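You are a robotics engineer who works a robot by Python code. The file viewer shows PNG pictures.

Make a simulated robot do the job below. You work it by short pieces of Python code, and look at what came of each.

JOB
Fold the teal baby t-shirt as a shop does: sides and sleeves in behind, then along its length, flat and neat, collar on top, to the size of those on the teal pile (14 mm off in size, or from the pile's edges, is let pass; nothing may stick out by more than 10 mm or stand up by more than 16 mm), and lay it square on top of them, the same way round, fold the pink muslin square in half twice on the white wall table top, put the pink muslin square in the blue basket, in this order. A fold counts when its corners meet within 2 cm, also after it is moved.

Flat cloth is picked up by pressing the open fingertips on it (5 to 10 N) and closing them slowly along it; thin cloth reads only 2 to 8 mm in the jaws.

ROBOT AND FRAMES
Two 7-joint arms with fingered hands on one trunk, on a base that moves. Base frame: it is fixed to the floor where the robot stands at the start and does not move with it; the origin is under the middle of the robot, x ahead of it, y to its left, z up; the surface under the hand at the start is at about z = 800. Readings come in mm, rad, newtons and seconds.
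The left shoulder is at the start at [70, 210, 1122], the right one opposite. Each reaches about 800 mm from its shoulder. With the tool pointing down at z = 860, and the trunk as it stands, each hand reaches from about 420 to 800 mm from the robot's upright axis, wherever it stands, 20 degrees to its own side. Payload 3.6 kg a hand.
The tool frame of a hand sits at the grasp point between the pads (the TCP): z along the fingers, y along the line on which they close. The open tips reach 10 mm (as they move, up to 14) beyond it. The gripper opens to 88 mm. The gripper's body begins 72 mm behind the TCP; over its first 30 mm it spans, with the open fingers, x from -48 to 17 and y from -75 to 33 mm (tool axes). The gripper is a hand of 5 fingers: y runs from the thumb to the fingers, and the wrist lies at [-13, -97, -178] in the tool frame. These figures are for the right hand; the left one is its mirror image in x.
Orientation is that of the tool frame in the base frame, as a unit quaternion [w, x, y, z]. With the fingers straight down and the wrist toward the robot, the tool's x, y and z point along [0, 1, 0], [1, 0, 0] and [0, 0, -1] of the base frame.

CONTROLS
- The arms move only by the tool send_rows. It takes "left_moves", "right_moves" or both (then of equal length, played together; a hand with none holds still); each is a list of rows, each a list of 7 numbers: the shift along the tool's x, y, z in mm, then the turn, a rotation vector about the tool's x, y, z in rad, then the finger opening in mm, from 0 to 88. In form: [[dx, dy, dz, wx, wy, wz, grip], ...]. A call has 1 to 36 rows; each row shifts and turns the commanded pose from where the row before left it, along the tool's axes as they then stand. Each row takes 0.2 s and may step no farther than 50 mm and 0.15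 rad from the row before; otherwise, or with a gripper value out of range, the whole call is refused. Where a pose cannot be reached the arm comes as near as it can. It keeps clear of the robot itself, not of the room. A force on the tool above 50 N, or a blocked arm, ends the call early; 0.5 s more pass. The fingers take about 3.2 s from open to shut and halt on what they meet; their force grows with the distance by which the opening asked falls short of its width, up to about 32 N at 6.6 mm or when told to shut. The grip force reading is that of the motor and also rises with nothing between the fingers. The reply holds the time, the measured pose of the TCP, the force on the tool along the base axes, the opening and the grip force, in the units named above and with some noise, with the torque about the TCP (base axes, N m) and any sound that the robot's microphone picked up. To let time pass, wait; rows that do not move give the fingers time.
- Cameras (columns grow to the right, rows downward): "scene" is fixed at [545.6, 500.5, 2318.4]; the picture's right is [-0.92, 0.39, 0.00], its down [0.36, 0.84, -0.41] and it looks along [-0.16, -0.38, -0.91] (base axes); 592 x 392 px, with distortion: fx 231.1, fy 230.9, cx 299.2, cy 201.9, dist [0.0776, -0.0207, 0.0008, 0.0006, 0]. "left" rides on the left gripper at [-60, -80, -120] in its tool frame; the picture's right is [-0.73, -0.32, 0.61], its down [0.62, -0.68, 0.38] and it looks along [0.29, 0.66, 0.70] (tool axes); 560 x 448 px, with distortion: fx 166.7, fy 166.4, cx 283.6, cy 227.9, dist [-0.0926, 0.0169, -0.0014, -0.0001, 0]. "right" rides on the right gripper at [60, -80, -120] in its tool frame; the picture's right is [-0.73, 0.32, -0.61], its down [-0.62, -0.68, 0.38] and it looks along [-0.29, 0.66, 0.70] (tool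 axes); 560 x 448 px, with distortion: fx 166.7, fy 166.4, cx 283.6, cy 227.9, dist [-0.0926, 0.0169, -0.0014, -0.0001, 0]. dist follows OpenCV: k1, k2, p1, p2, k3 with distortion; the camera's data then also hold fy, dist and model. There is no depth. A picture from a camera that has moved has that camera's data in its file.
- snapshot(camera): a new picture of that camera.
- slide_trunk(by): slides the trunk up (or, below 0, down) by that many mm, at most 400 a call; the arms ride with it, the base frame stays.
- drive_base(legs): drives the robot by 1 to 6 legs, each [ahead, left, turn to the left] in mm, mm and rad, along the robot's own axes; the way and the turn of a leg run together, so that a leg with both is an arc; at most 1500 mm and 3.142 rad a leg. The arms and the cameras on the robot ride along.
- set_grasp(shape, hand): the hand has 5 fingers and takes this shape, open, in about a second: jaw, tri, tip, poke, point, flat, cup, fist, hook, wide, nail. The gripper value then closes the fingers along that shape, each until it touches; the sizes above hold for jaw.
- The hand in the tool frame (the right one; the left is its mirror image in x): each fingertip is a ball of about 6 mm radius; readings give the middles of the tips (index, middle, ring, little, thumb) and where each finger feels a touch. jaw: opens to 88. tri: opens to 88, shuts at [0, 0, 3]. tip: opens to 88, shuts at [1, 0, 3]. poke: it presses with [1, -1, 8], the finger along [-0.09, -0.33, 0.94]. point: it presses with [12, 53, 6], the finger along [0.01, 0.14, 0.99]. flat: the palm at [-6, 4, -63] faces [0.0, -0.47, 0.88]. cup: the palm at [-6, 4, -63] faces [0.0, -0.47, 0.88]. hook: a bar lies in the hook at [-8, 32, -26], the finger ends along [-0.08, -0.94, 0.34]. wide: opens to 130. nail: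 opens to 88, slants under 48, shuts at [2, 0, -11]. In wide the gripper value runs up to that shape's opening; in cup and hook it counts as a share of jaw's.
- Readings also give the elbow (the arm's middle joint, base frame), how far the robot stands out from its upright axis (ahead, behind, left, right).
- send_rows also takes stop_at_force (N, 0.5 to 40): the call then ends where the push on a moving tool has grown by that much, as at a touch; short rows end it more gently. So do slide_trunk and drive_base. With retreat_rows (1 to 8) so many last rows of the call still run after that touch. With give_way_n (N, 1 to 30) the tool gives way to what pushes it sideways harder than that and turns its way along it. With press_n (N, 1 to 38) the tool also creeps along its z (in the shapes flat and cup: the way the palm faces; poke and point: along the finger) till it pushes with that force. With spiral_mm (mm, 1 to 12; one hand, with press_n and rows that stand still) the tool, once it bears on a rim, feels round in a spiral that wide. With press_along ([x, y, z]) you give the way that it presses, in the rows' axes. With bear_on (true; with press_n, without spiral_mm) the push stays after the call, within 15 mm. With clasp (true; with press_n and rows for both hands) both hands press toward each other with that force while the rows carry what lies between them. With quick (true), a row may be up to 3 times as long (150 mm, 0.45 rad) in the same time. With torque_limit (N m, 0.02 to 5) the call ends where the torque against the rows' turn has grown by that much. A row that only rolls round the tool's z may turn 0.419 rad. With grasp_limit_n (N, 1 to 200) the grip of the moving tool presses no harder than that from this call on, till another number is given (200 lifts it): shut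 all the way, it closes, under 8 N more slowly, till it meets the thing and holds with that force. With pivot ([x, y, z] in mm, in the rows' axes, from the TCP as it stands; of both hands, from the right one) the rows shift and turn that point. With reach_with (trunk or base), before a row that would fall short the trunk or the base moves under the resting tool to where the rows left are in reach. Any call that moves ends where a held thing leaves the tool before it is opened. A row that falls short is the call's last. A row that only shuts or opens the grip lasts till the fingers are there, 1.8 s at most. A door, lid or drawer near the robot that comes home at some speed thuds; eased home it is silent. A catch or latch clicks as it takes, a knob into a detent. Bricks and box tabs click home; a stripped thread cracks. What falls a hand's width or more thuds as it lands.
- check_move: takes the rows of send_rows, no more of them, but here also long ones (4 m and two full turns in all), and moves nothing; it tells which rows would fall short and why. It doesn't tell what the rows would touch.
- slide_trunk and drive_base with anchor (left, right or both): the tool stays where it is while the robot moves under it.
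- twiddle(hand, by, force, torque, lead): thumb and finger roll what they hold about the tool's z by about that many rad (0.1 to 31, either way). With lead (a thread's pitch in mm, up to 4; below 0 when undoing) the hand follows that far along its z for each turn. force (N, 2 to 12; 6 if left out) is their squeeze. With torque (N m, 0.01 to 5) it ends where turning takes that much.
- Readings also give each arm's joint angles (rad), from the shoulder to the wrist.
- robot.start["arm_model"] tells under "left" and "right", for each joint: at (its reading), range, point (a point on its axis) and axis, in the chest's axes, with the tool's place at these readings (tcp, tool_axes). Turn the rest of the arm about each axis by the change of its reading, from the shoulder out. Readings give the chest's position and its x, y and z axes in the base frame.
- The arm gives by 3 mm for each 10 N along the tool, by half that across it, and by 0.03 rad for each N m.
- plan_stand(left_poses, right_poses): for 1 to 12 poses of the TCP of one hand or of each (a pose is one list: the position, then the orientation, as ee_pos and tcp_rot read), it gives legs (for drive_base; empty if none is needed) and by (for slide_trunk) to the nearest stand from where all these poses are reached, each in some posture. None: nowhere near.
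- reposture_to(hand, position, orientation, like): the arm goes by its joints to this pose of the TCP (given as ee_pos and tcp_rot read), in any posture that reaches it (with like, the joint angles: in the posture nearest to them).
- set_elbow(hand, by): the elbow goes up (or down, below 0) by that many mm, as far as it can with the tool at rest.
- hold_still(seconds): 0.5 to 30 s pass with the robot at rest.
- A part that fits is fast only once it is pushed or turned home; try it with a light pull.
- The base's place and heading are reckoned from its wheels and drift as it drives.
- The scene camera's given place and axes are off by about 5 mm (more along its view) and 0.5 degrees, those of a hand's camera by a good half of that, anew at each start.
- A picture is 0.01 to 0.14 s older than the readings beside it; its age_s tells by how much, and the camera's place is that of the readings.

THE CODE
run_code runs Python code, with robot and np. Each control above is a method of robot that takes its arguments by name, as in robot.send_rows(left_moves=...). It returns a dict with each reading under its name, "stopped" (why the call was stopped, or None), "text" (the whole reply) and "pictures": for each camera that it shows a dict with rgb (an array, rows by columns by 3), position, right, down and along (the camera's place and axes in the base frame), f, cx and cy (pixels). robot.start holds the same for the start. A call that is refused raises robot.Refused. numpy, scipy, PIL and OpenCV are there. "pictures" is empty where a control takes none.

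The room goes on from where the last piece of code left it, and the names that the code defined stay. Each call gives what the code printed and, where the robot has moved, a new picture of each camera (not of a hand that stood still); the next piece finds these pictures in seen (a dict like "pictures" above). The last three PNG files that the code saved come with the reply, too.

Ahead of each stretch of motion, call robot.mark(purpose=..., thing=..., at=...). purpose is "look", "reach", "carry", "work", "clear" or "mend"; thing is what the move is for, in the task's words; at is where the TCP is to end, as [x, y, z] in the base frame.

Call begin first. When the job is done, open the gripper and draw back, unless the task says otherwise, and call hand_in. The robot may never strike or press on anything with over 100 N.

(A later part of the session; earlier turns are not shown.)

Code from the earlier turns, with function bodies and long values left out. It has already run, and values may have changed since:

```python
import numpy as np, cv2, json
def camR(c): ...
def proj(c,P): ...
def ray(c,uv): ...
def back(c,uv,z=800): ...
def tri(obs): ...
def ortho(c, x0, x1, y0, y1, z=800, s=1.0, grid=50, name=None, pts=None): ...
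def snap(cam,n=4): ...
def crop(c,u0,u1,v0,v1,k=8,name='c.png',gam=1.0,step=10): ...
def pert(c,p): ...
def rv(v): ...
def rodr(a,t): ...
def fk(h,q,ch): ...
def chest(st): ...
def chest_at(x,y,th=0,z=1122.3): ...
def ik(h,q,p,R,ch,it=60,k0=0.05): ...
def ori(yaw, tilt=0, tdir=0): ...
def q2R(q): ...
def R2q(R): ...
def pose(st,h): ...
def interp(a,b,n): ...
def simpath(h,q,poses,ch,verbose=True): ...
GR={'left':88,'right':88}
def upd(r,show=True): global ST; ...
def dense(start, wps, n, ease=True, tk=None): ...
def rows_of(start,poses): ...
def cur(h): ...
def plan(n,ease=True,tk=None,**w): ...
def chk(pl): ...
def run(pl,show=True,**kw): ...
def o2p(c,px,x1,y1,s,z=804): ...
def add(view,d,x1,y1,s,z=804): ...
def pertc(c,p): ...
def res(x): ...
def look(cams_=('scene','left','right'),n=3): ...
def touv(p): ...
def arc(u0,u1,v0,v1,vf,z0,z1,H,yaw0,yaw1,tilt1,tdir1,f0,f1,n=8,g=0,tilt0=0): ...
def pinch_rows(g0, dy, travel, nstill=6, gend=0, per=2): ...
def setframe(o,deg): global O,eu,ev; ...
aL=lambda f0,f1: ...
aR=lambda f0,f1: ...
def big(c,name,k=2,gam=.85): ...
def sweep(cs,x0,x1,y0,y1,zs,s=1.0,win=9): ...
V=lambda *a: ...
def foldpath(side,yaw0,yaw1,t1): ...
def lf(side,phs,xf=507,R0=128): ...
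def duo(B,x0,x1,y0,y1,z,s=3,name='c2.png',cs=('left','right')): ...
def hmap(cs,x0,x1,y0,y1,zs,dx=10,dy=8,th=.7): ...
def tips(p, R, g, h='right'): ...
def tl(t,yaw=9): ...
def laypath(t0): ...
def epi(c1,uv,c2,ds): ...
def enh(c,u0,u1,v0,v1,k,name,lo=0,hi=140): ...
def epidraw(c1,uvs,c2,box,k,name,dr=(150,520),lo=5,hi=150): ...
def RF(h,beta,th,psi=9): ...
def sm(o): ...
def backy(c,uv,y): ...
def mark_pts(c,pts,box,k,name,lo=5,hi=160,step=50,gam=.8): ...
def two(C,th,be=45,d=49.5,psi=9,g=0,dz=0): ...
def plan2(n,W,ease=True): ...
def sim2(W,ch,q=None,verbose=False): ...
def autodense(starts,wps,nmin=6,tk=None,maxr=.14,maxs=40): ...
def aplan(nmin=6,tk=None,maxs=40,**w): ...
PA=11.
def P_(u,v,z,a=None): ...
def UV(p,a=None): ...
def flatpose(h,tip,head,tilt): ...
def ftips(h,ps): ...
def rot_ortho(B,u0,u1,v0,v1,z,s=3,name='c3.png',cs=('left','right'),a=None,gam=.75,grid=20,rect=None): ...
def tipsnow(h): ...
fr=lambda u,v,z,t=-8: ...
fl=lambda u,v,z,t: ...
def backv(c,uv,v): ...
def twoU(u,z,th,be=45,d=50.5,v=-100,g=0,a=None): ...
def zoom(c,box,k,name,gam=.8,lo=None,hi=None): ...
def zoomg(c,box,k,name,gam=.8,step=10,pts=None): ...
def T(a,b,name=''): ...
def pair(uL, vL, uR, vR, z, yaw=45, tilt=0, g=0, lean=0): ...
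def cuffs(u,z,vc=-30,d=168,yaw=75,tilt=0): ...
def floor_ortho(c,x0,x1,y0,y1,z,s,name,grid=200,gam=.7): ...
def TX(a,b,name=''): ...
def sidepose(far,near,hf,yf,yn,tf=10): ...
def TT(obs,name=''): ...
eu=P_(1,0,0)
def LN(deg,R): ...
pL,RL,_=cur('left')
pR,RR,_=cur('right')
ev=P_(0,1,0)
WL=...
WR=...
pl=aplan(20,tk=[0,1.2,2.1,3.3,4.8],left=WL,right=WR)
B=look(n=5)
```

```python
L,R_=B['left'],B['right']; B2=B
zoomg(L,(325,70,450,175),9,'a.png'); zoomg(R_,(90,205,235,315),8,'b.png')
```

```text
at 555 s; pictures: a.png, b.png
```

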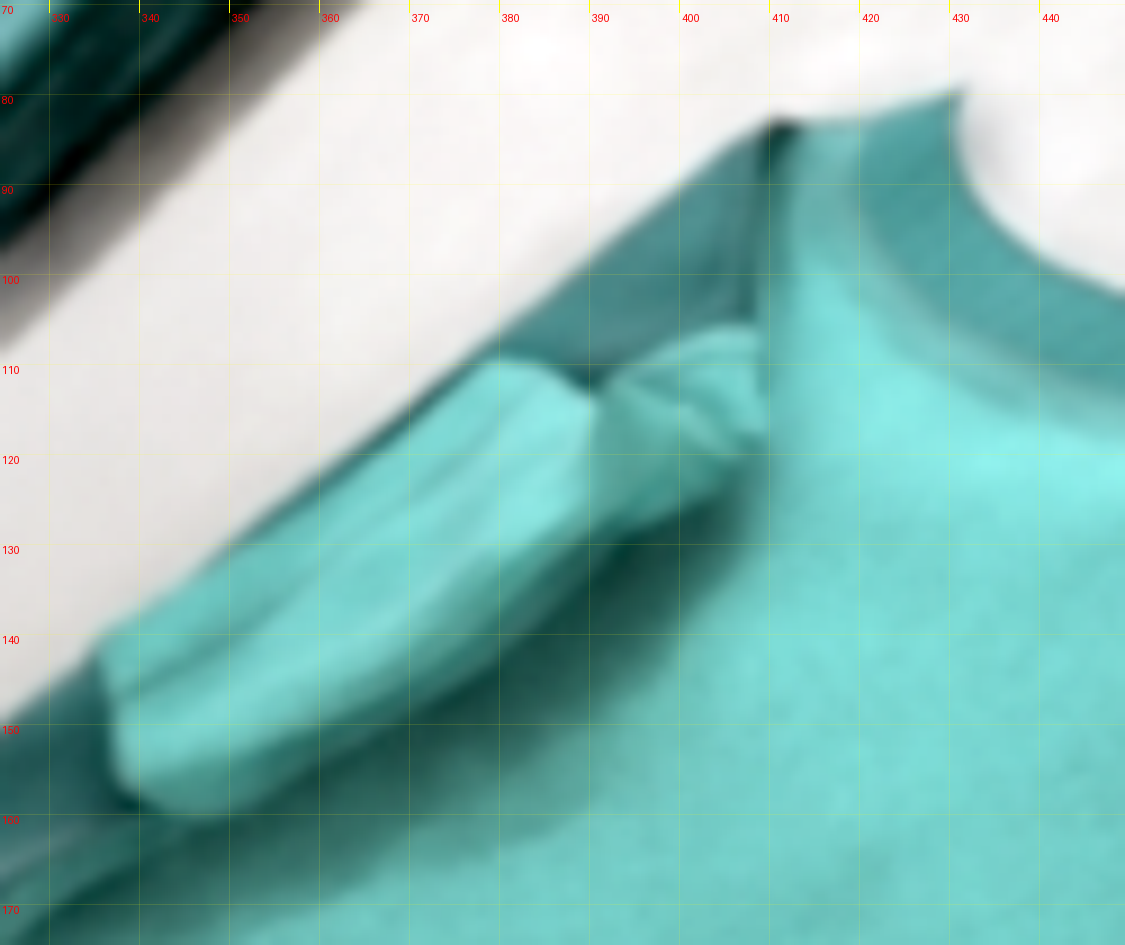

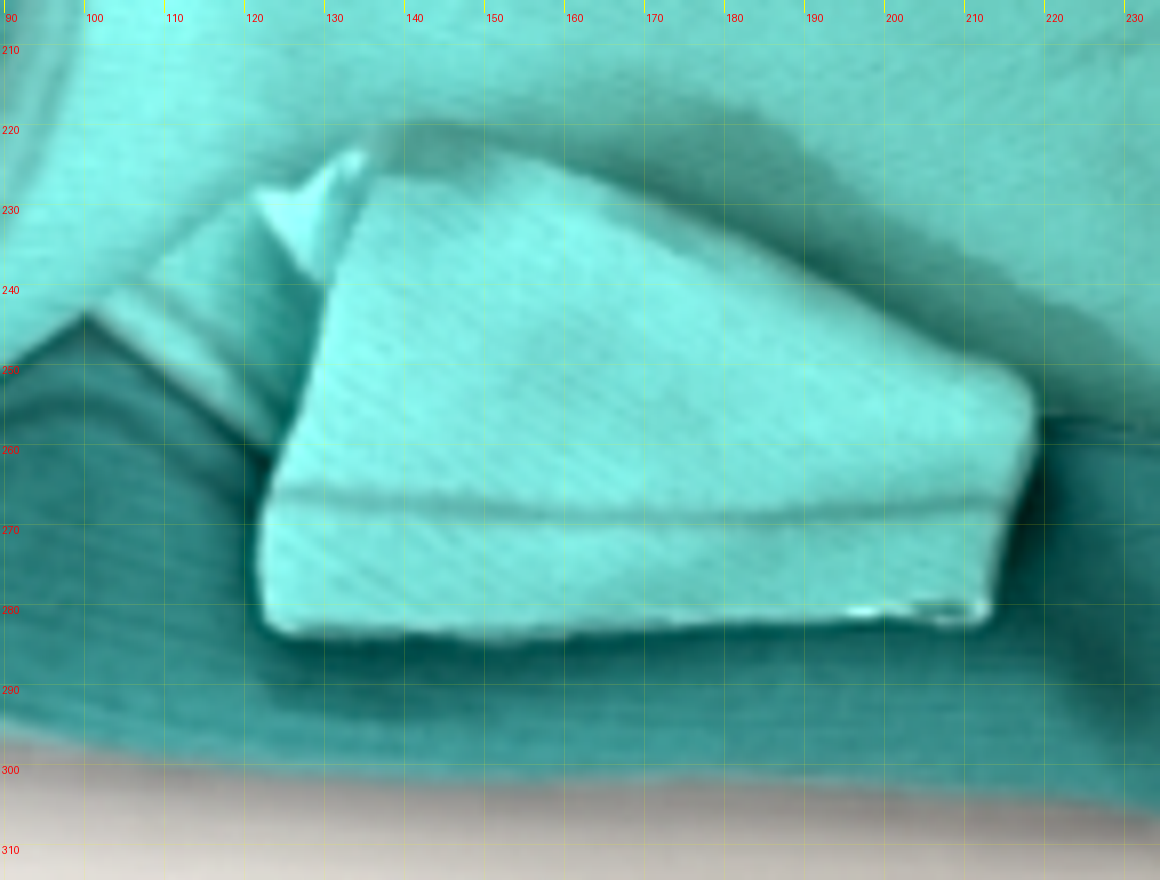

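```python
TT([(L,(379,109)),(R_,(123,283))],'cuff top corner')
TT([(L,(335.5,141)),(R_,(213,281.5))],'cuff low corner')
TT([(L,(384,110.5)),(R_,(123.5,266))],'stitch top')
TT([(L,(337,147)),(R_,(215,267))],'stitch low')
TT([(L,(390.5,114.5)),(R_,(136,227))],'loop top')
TT([(L,(338,157)),(R_,(218.5,255))],'loop low')
TT([(L,(408.5,105.5)),(R_,(100,243))],'armhole top')
TT([(L,(410,82.5)),(R_,(19,290.5))],'shoulder fold')
TT([(L,(431.5,79)),(R_,(0,270))],'R neck')
TT([(L,(491,105.5)),(R_,(76.5,177))],'L neck')
TT([(L,(503,247)),(R_,(187,125))],'L sleeve corner')
TT([(L,(417,267.5)),(R_,(220,152.5))],'L cuff low corner')
TT([(L,(387,242)),(R_,(226.5,174))],'L armpit')
TT([(L,(499,166.5)),(R_,(148,144))],'L armhole top')
```

```text
cuff top corner [450. -70. 816.] [[0.1, -0.1], [0.3, 0.1]]
cuff low corner [524. -64. 827.] [[-0.4, 0.2], [-0.7, -0.1]]
stitch top [448. -56. 819.] [[0.6, -0.5], [1.2, 0.3]]
stitch low [526. -48. 827.] [[0.2, -0.1], [0.3, 0.1]]
loop top [450. -24. 832.] [[1.6, -1.3], [2.6, 1.0]]
loop low [532. -33. 823.] [[1.0, -0.4], [1.3, 0.3]]
armhole top [426. -38. 814.] [[0.3, -0.2], [0.5, 0.2]]
shoulder fold [401. -77. 813.] [[0.9, -1.0], [4.1, 0.2]]
R neck [385. -62. 805.] [[-0.4, 0.4], [-1.7, -0.2]]
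L neck [385.  27. 801.] [[-1.0, 0.7], [-0.9, -0.5]]
L sleeve corner [460. 156. 817.] [[2.9, -0.6], [0.8, 0.7]]
L cuff low corner [518. 147. 805.] [[0.7, -0.1], [0.3, 0.2]]
L armpit [533. 110. 802.] [[-1.0, 0.2], [-0.6, -0.3]]
L armhole top [426.  95. 812.] [[-2.2, 1.1], [-1.0, -0.8]]
at 555 s; pictures: none, as the robot has not moved
```

```python
Rs=LN(35,ori(PA+85))
th=np.array([0,-19,2.])
t1=P_(508,-84,821)-Rs@th; t2=P_(508,-57,819)-Rs@th
print(UV(t1),UV(t2))
WR=[(P_(520,-75,870),LN(22,ori(PA+78)),24),(t1,Rs,24),(t2,Rs,24)]
WL=[(P_(650,112,890),ori(PA-76,9,PA),30),(P_(685,103,880),ori(PA-78,10,PA),30),(P_(692,102,872),ori(PA-78,10,PA),30)]
pl=aplan(14,tk=[0,1.5,2.7,3.7],left=WL,right=WR); chk(pl)
robot.mark(purpose='mend',thing='right sleeve of the teal baby t-shirt',at=[float(x) for x in t2])
r=run(pl)
B=look(n=4); big(B['left'],'a.png',gam=.8); big(B['right'],'b.png',gam=.8)
```

```text
[509.7 -69.6 833.5] [509.7 -42.6 831.5]
left_moves max step 16.2 rot 0.015
right_moves max step 18.0 rot 0.132
every row is in reach
left fingertips at the last pose, as now bent (base frame): [[663.0, 211.0, 869.0], [677.0, 217.0, 872.0], [689.0, 221.0, 876.0], [699.0, 224.0, 889.0], [652.0, 251.0, 869.0]]
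right fingertips at the last pose, as now bent (base frame): [[502.0, 73.0, 840.0], [517.0, 76.0, 839.0], [530.0, 76.0, 842.0], [544.0, 73.0, 850.0], [510.0, 41.0, 818.0]]
t 558.2 stopped None
  left [659.6, 231.5, 871.8] F [-0.4, -0.2, 1.2] open 29.2 ff 0.1 elbow [370.0, 428.0, 1190.0]
  right [508.6, 55.4, 831.3] F [0.5, 0.1, 1.6] open 24.5 ff 0.1 elbow [361.0, -336.0, 1003.0]
  err left [-0.2 -0.7 -0.2] deg 0.4
  err right [ 0.2  0.  -0.2] deg 0.1
at 558 s; pictures: scene, right, left, a.png, b.png
```

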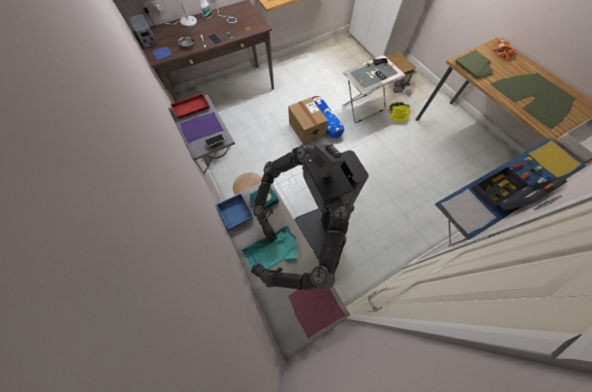

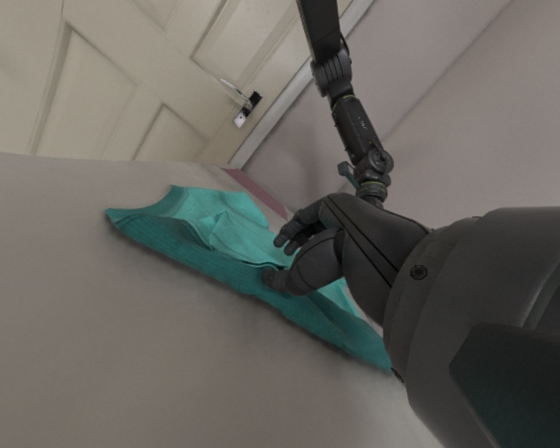

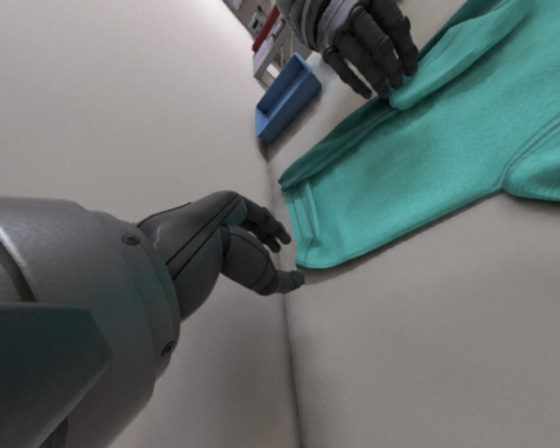

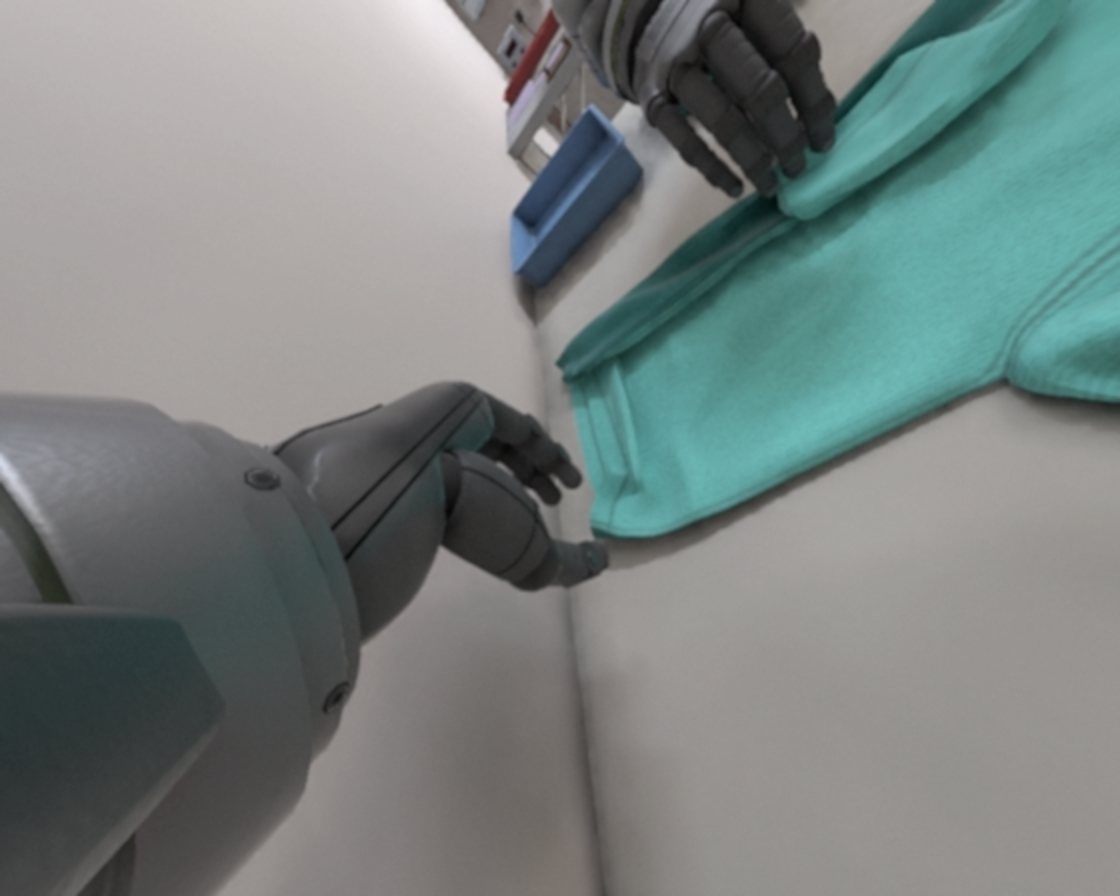

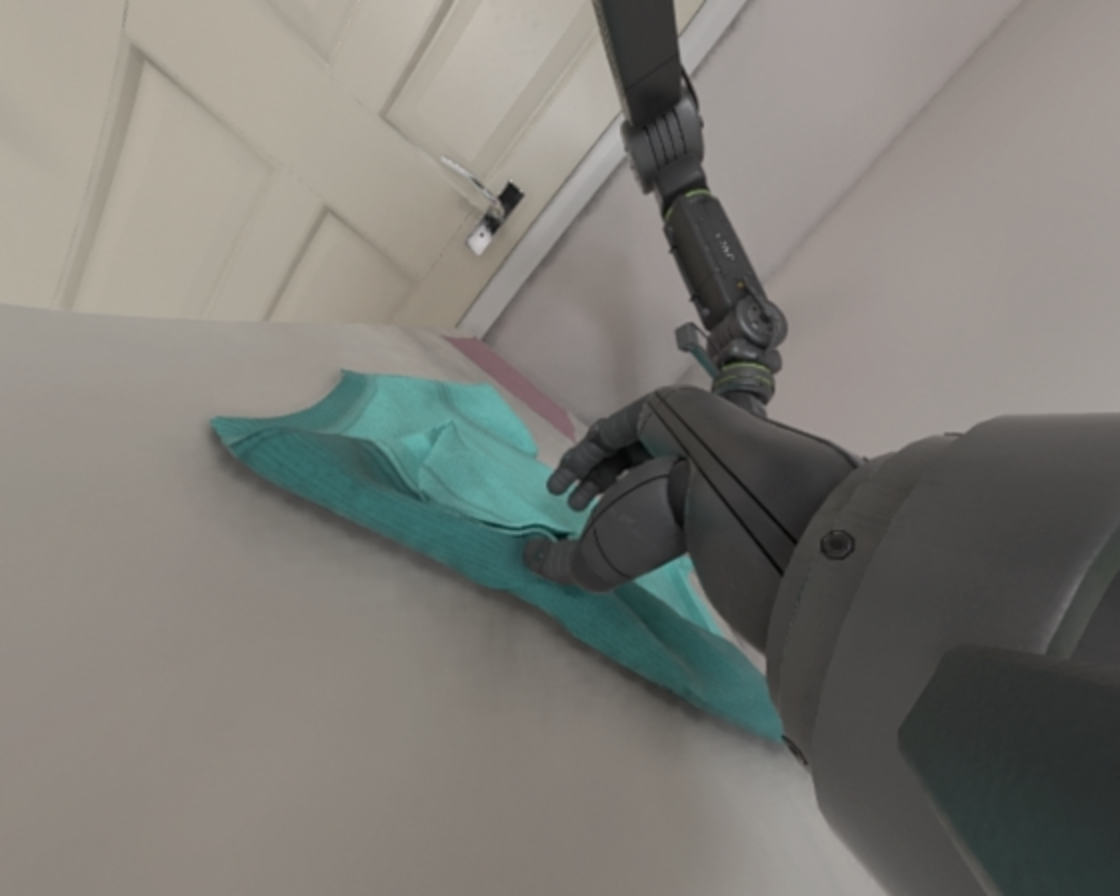

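```python
L,R_=B['left'],B['right']
zoomg(L,(370,0,540,125),7,'a.png'); zoomg(R_,(180,195,320,330),8,'b.png',gam=.7)
rot_ortho(B,400,620,-130,40,818,s=2.6,name='c3.png',cs=('left','right','scene'))
```

```text
at 558 s; pictures: a.png, b.png, c3.png
```

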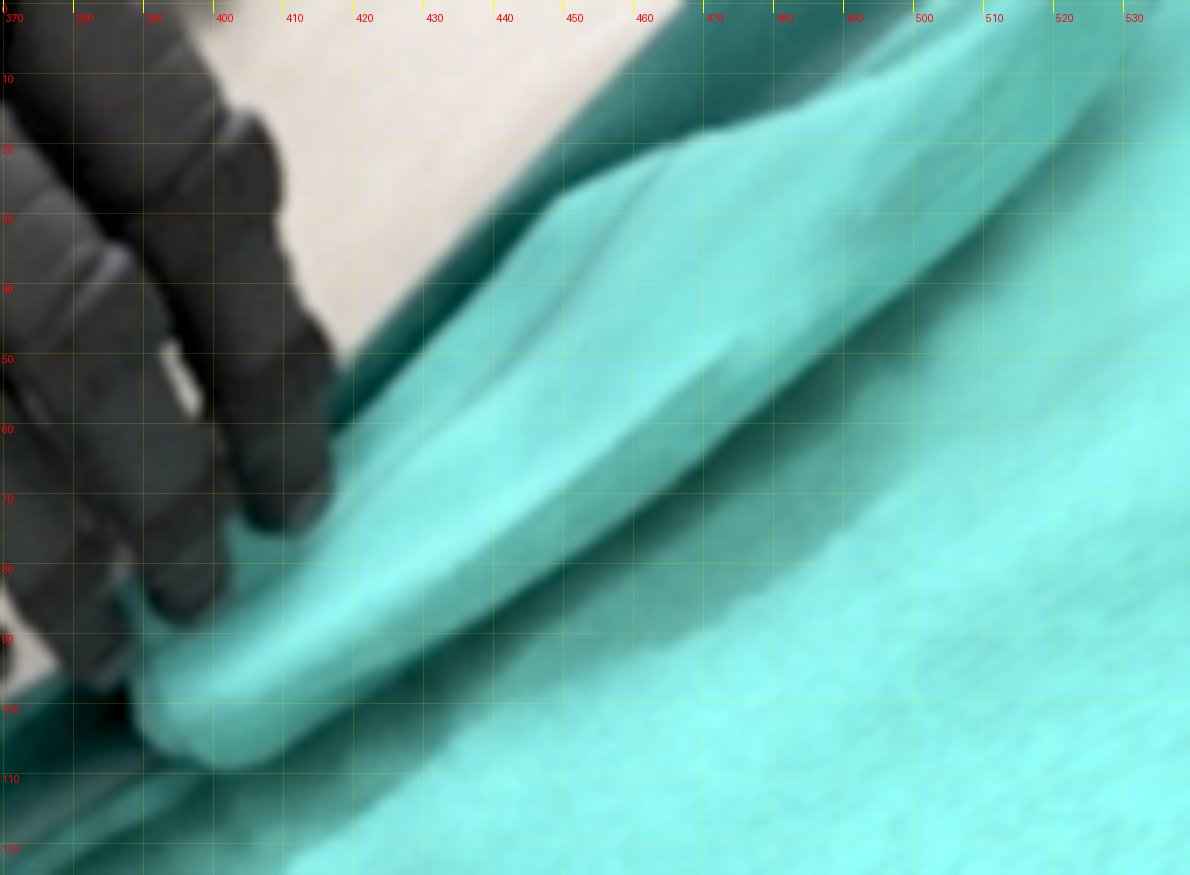

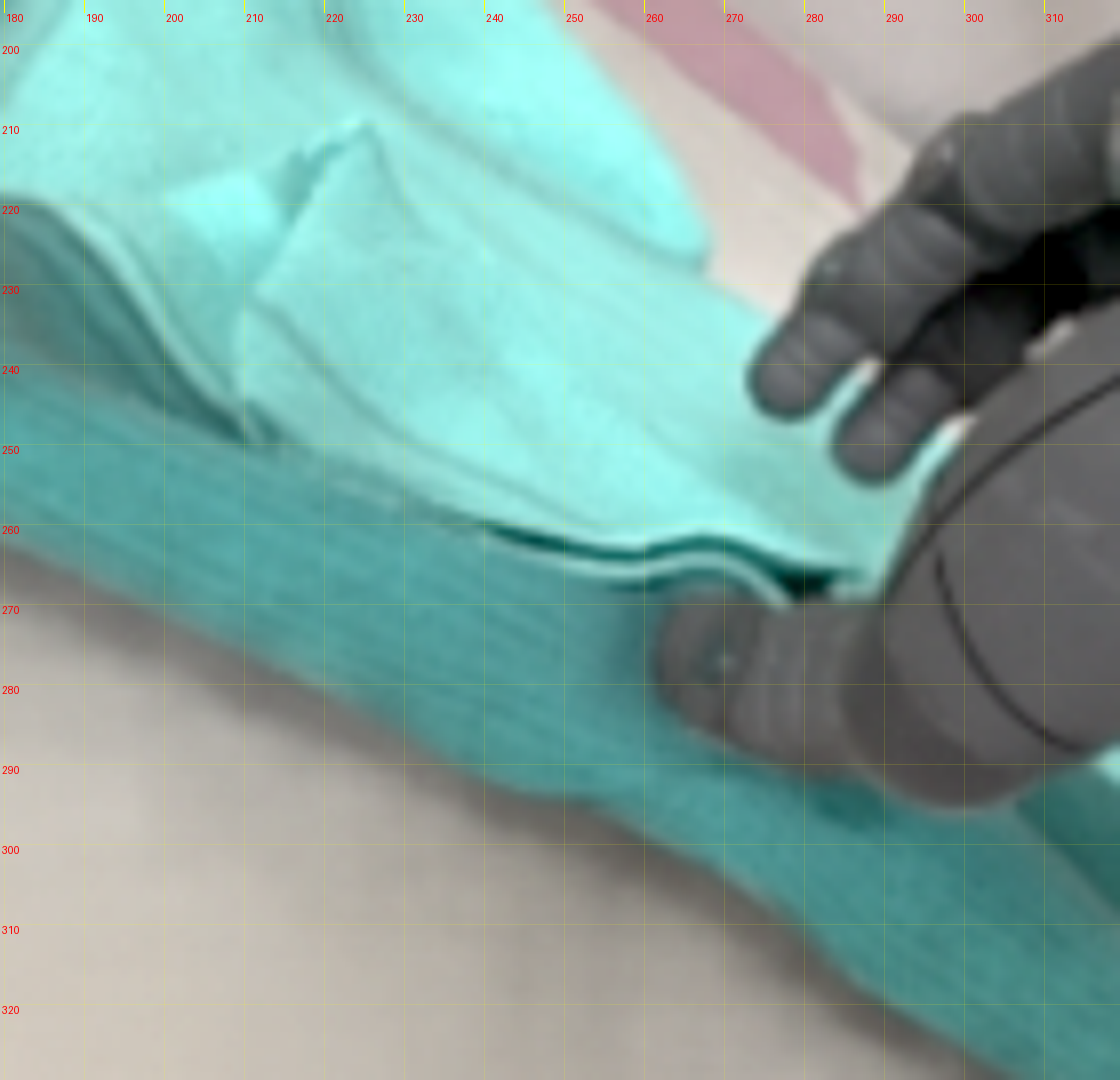

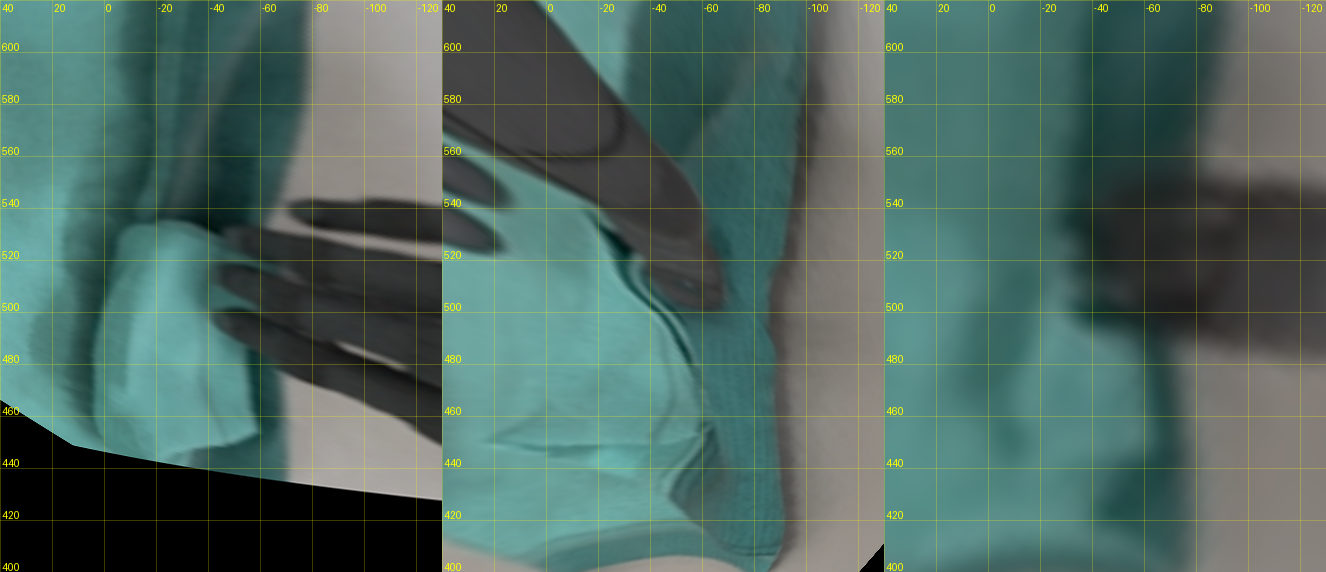

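```python
robot.mark(purpose='mend',thing='right sleeve of the teal baby t-shirt',at=[float(x) for x in P_(507,2,826)])
r=robot.send_rows(right_moves=pinch_rows(24,-1,11,nstill=0,per=1),grasp_limit_n=8); GR['right']=0; upd(r)
print(UV(cur('right')[0]))
r=run(aplan(6,right=[(P_(508,-44,838),LN(25,ori(PA+80)),0),(P_(508,-26,846),LN(10,ori(PA+72)),0)]))
B=look(n=3); big(B['left'],'a.png',gam=.8); big(B['right'],'b.png',gam=.8)
```

```text
t 560.5 stopped None
  left [659.5, 231.6, 871.9] F [-0.3, -0.2, 1.3] open 29.2 ff 0.0 elbow [370.0, 428.0, 1190.0]
  right [510.3, 46.8, 825.0] F [0.6, 0.7, 1.7] open 0.0 ff 8.7 elbow [358.0, -338.0, 1002.0]
[509.9 -51.4 825. ]
t 562.4 stopped None
  left [659.6, 231.7, 871.8] F [-0.5, -0.6, 1.3] open 29.2 ff 0.1 elbow [370.0, 428.0, 1191.0]
  right [504.2, 71.4, 845.6] F [0.2, 0.2, 0.5] open 0.0 ff 8.1 elbow [440.0, -323.0, 1106.0]
  err right [ 0.6 -0.  -0.4] deg 0.3
at 562 s; pictures: scene, right, a.png, b.png
```

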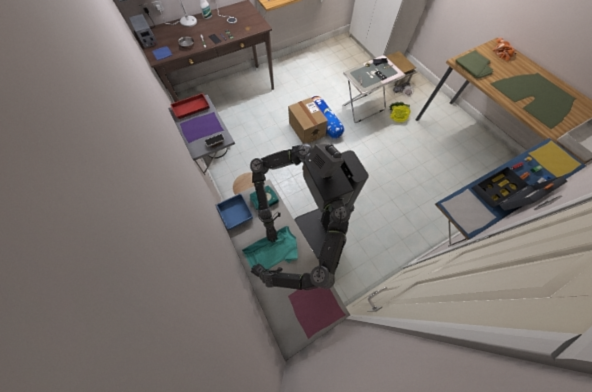

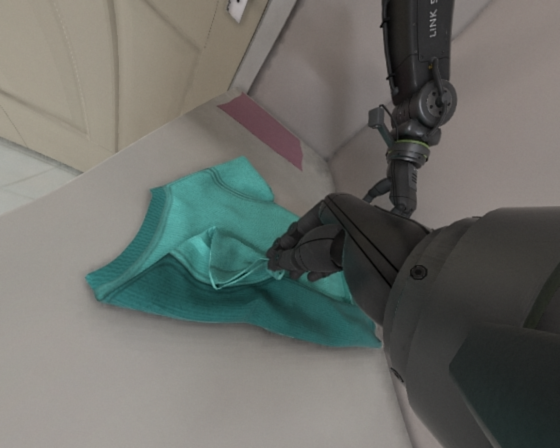

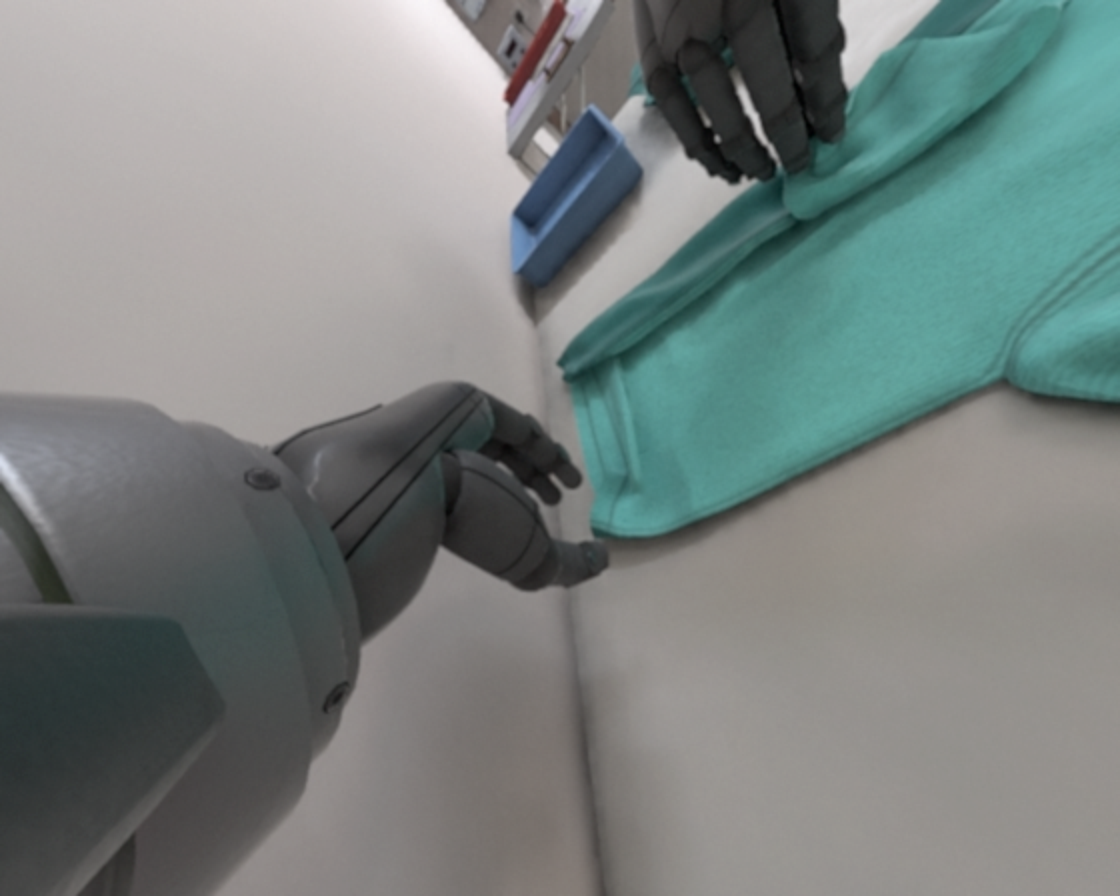

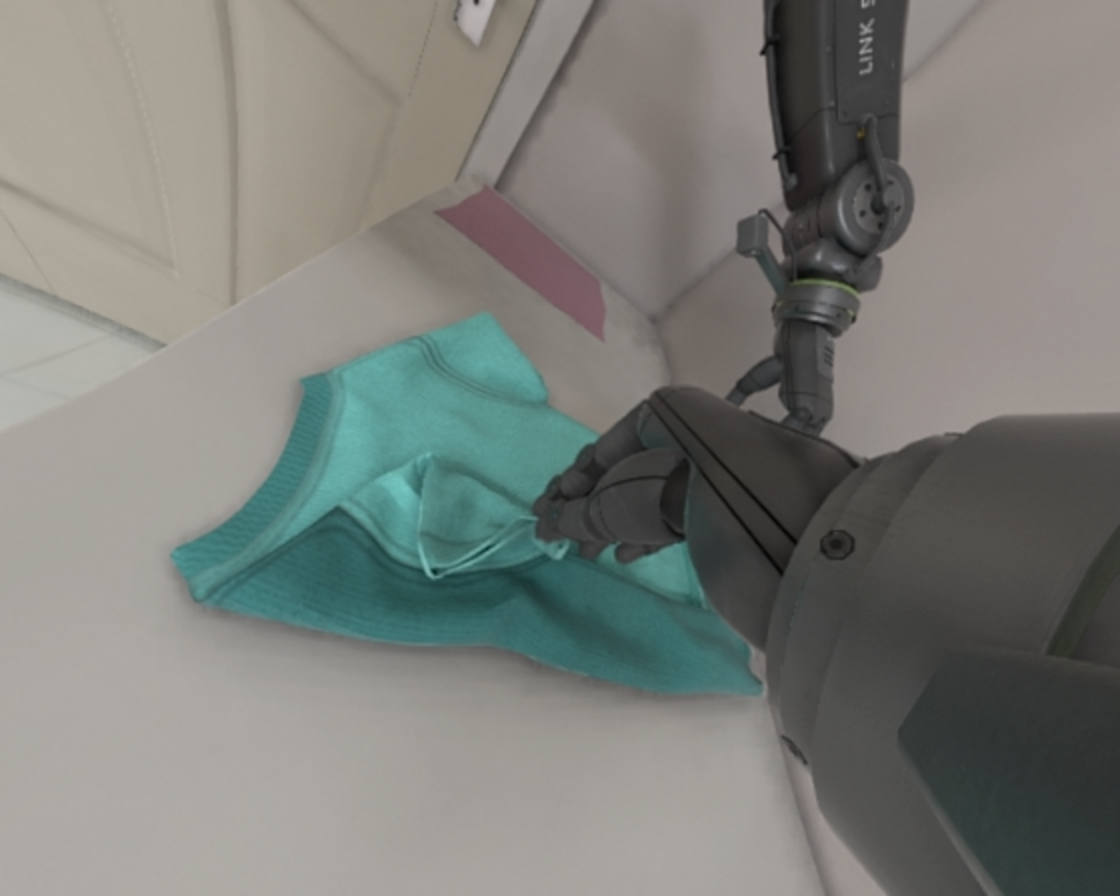

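```python
pl=aplan(8,right=[(P_(508,0,845),LN(-10,ori(PA+60)),0),(P_(508,20,827),LN(-28,ori(PA+48)),0)]); chk(pl)
r=run(pl)
B=look(n=3); big(B['left'],'a.png',gam=.8); big(B['right'],'b.png',gam=.8)
```

```text
right_moves max step 8.2 rot 0.136
every row is in reach
right fingertips at the last pose, as now bent (base frame): [[490.0, 119.0, 822.0], [504.0, 111.0, 825.0], [512.0, 105.0, 835.0], [524.0, 106.0, 847.0], [492.0, 112.0, 825.0]]
t 564.7 stopped None
  left [659.6, 231.9, 871.8] F [-0.6, -0.5, 1.4] open 29.2 ff 0.1 elbow [370.0, 428.0, 1191.0]
  right [493.4, 116.6, 827.6] F [0.0, -0.9, 0.4] open 0.0 ff 7.9 elbow [444.0, -169.0, 1087.0]
  err right [-1.5  0.   0.6] deg 0.1
at 565 s; pictures: scene, right, a.png, b.png
```

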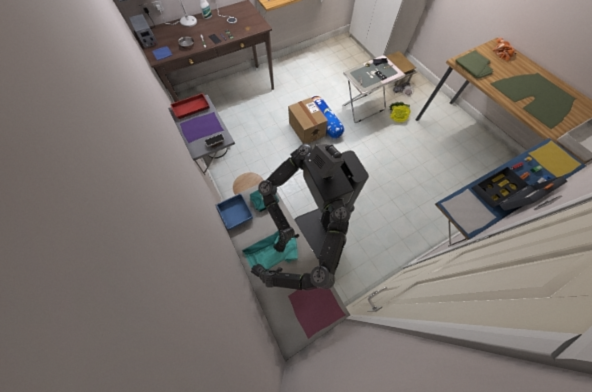

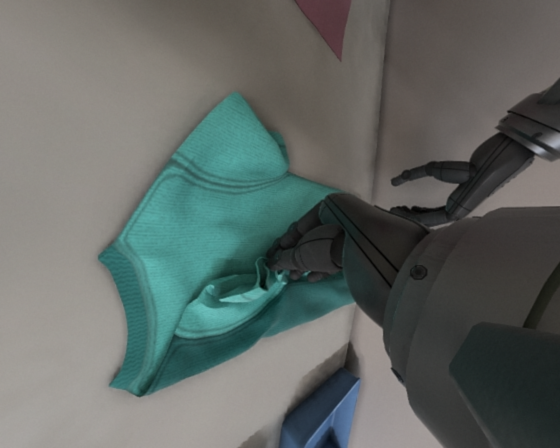

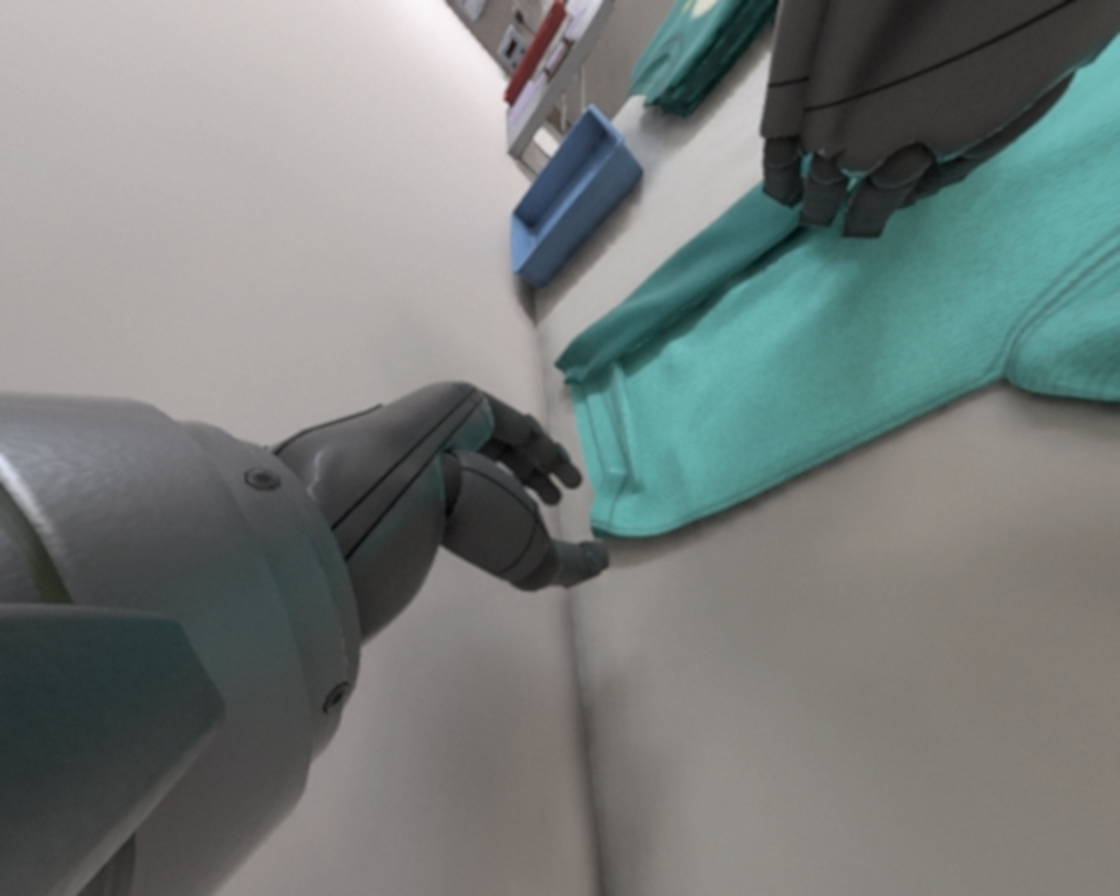

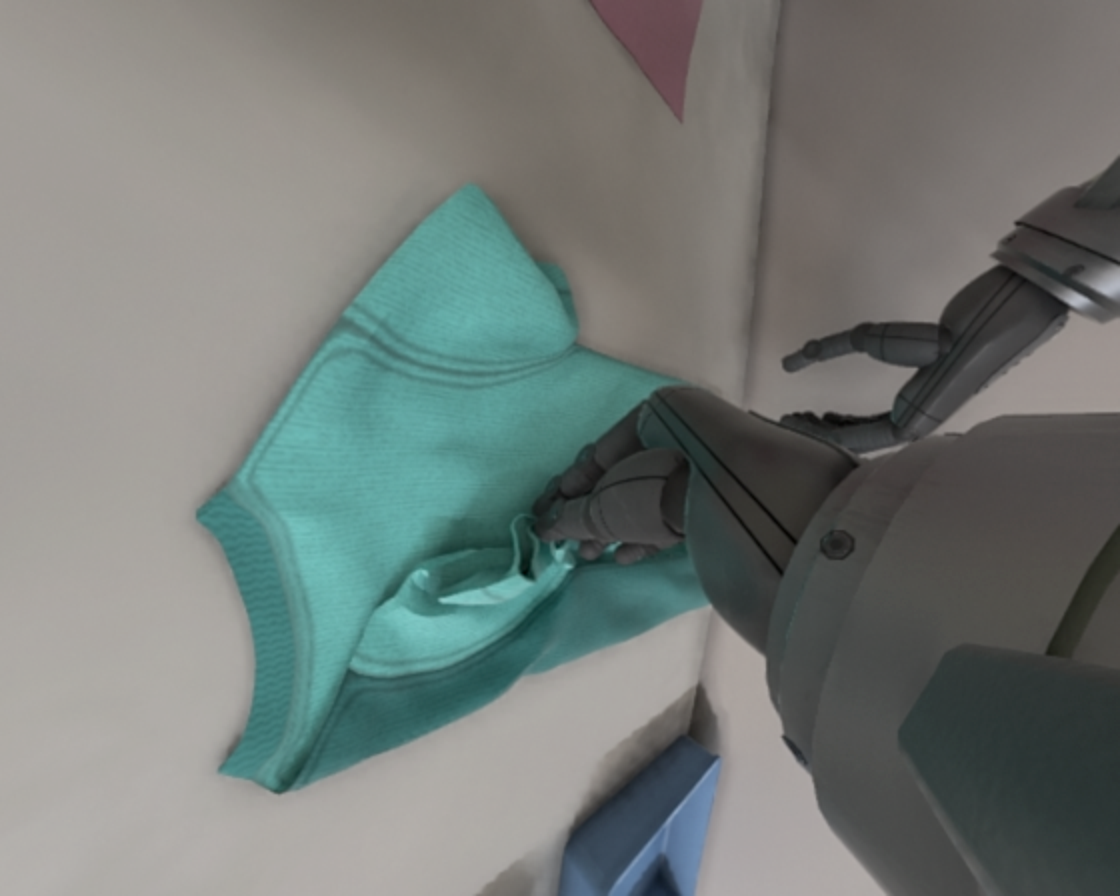

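```python
p,R,_=cur('right')
pl=aplan(12,tk=[0,1,2,3.3],right=[(p+V(0,0,3),R,18),(P_(508,26,868),LN(-18,ori(PA+55)),20),(P_(480,-45,885),ori(PA+75),16)]); chk(pl)
r=run(pl)
B=look(n=4); L,R_=B['left'],B['right']; big(L,'a.png',gam=.8); big(R_,'b.png',gam=.8); rot_ortho(B,380,640,-130,60,812,s=2.6,name='c3.png',cs=('left','right','scene'))
```

```text
right_moves max step 20.7 rot 0.132
every row is in reach
right fingertips at the last pose, as now bent (base frame): [[475.0, 50.0, 882.0], [491.0, 49.0, 880.0], [503.0, 44.0, 885.0], [516.0, 46.0, 895.0], [480.0, 43.0, 881.0]]
t 568.9 stopped None
  left [659.6, 231.8, 871.8] F [0.0, -0.1, 1.1] open 29.2 ff 0.1 elbow [370.0, 428.0, 1190.0]
  right [480.8, 47.7, 884.8] F [0.2, 0.0, -0.2] open 16.3 ff 0.2 elbow [435.0, -337.0, 1107.0]
  err right [ 1.   0.3 -0.2] deg 0.3
at 569 s; pictures: scene, right, a.png, b.png, c3.png
```

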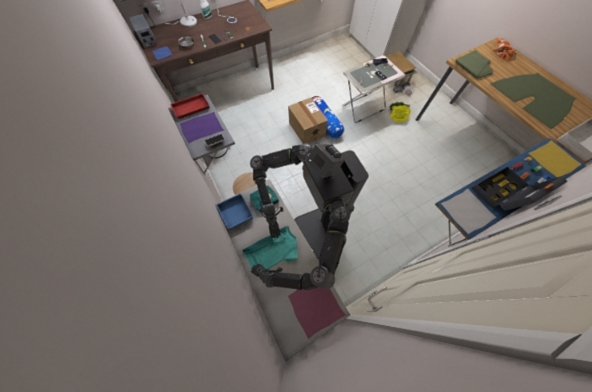

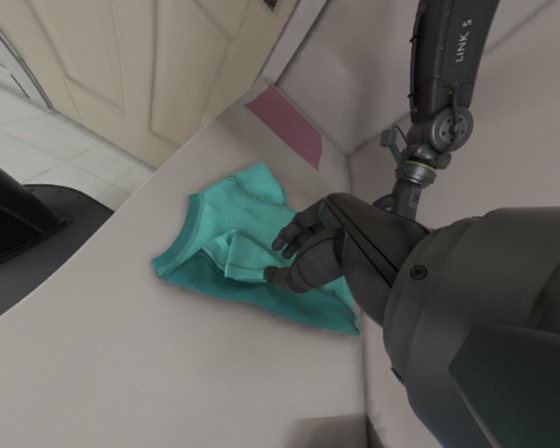

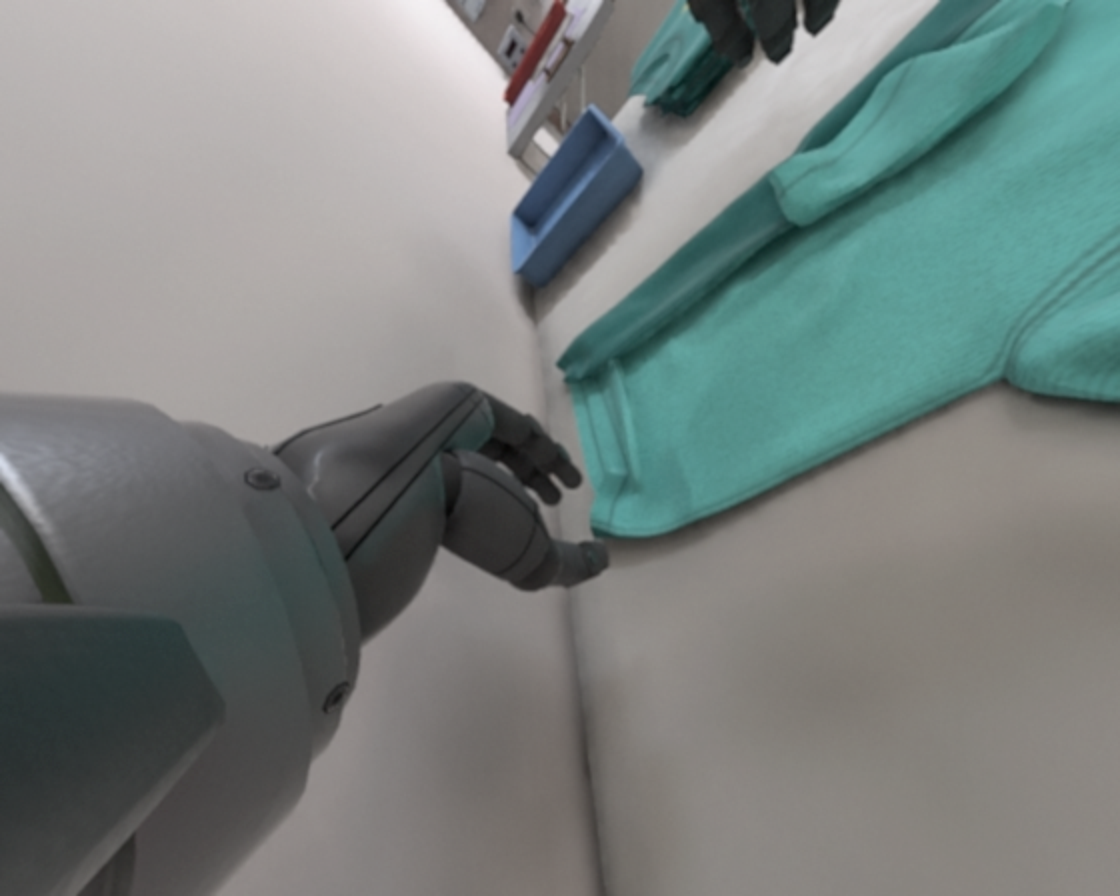

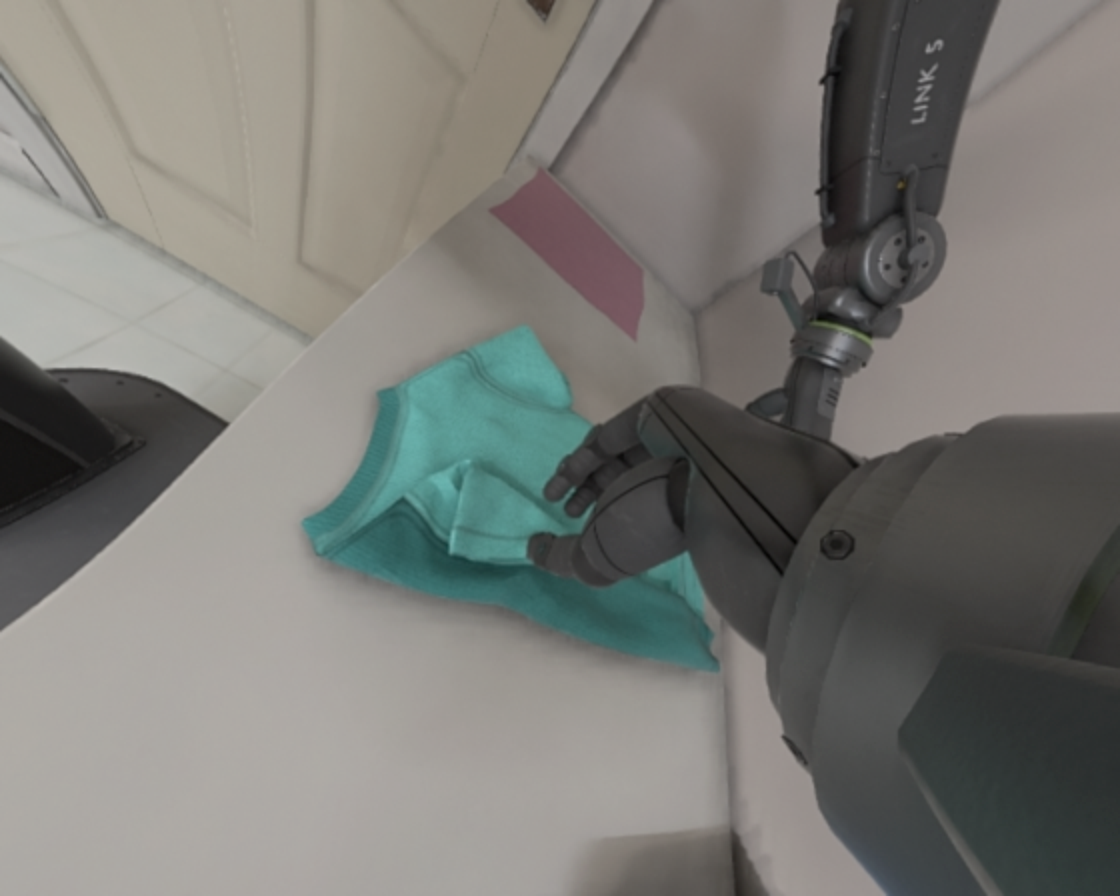

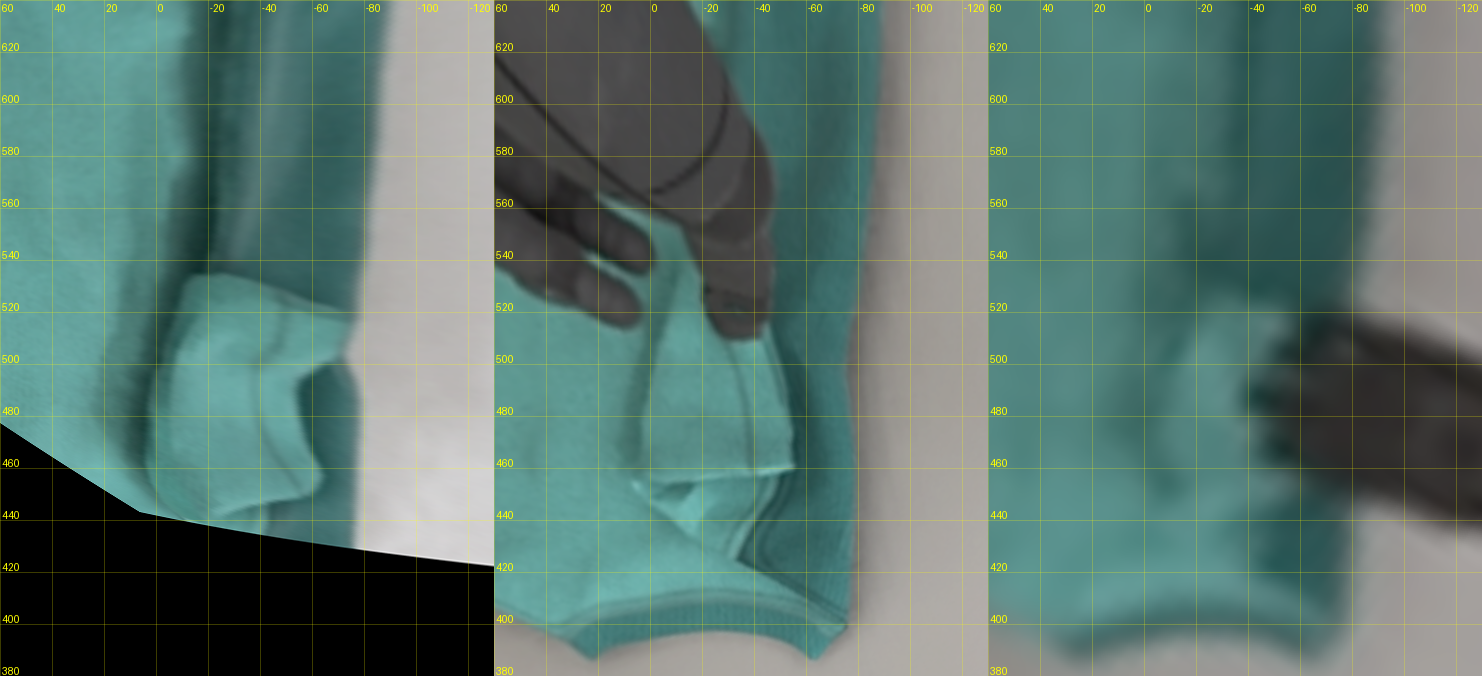

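```python
Rd=ori(PA+8)
pl=aplan(20,tk=[0,2,3,4.2,5.3],right=[(P_(486,-44,850),ori(PA+18),88),(P_(486,-44,817),Rd,88),(P_(486,-59,817),Rd,88),(P_(486,-60,860),ori(PA+15),80)]); chk(pl)
```

```text
right_moves max step 13.2 rot 0.137
every row is in reach
right fingertips at the last pose, as now bent (base frame): [[498.0, 44.0, 857.0], [505.0, 32.0, 857.0], [512.0, 20.0, 860.0], [518.0, 8.0, 870.0], [475.0, 27.0, 857.0]]
at 569 s; pictures: scene
```

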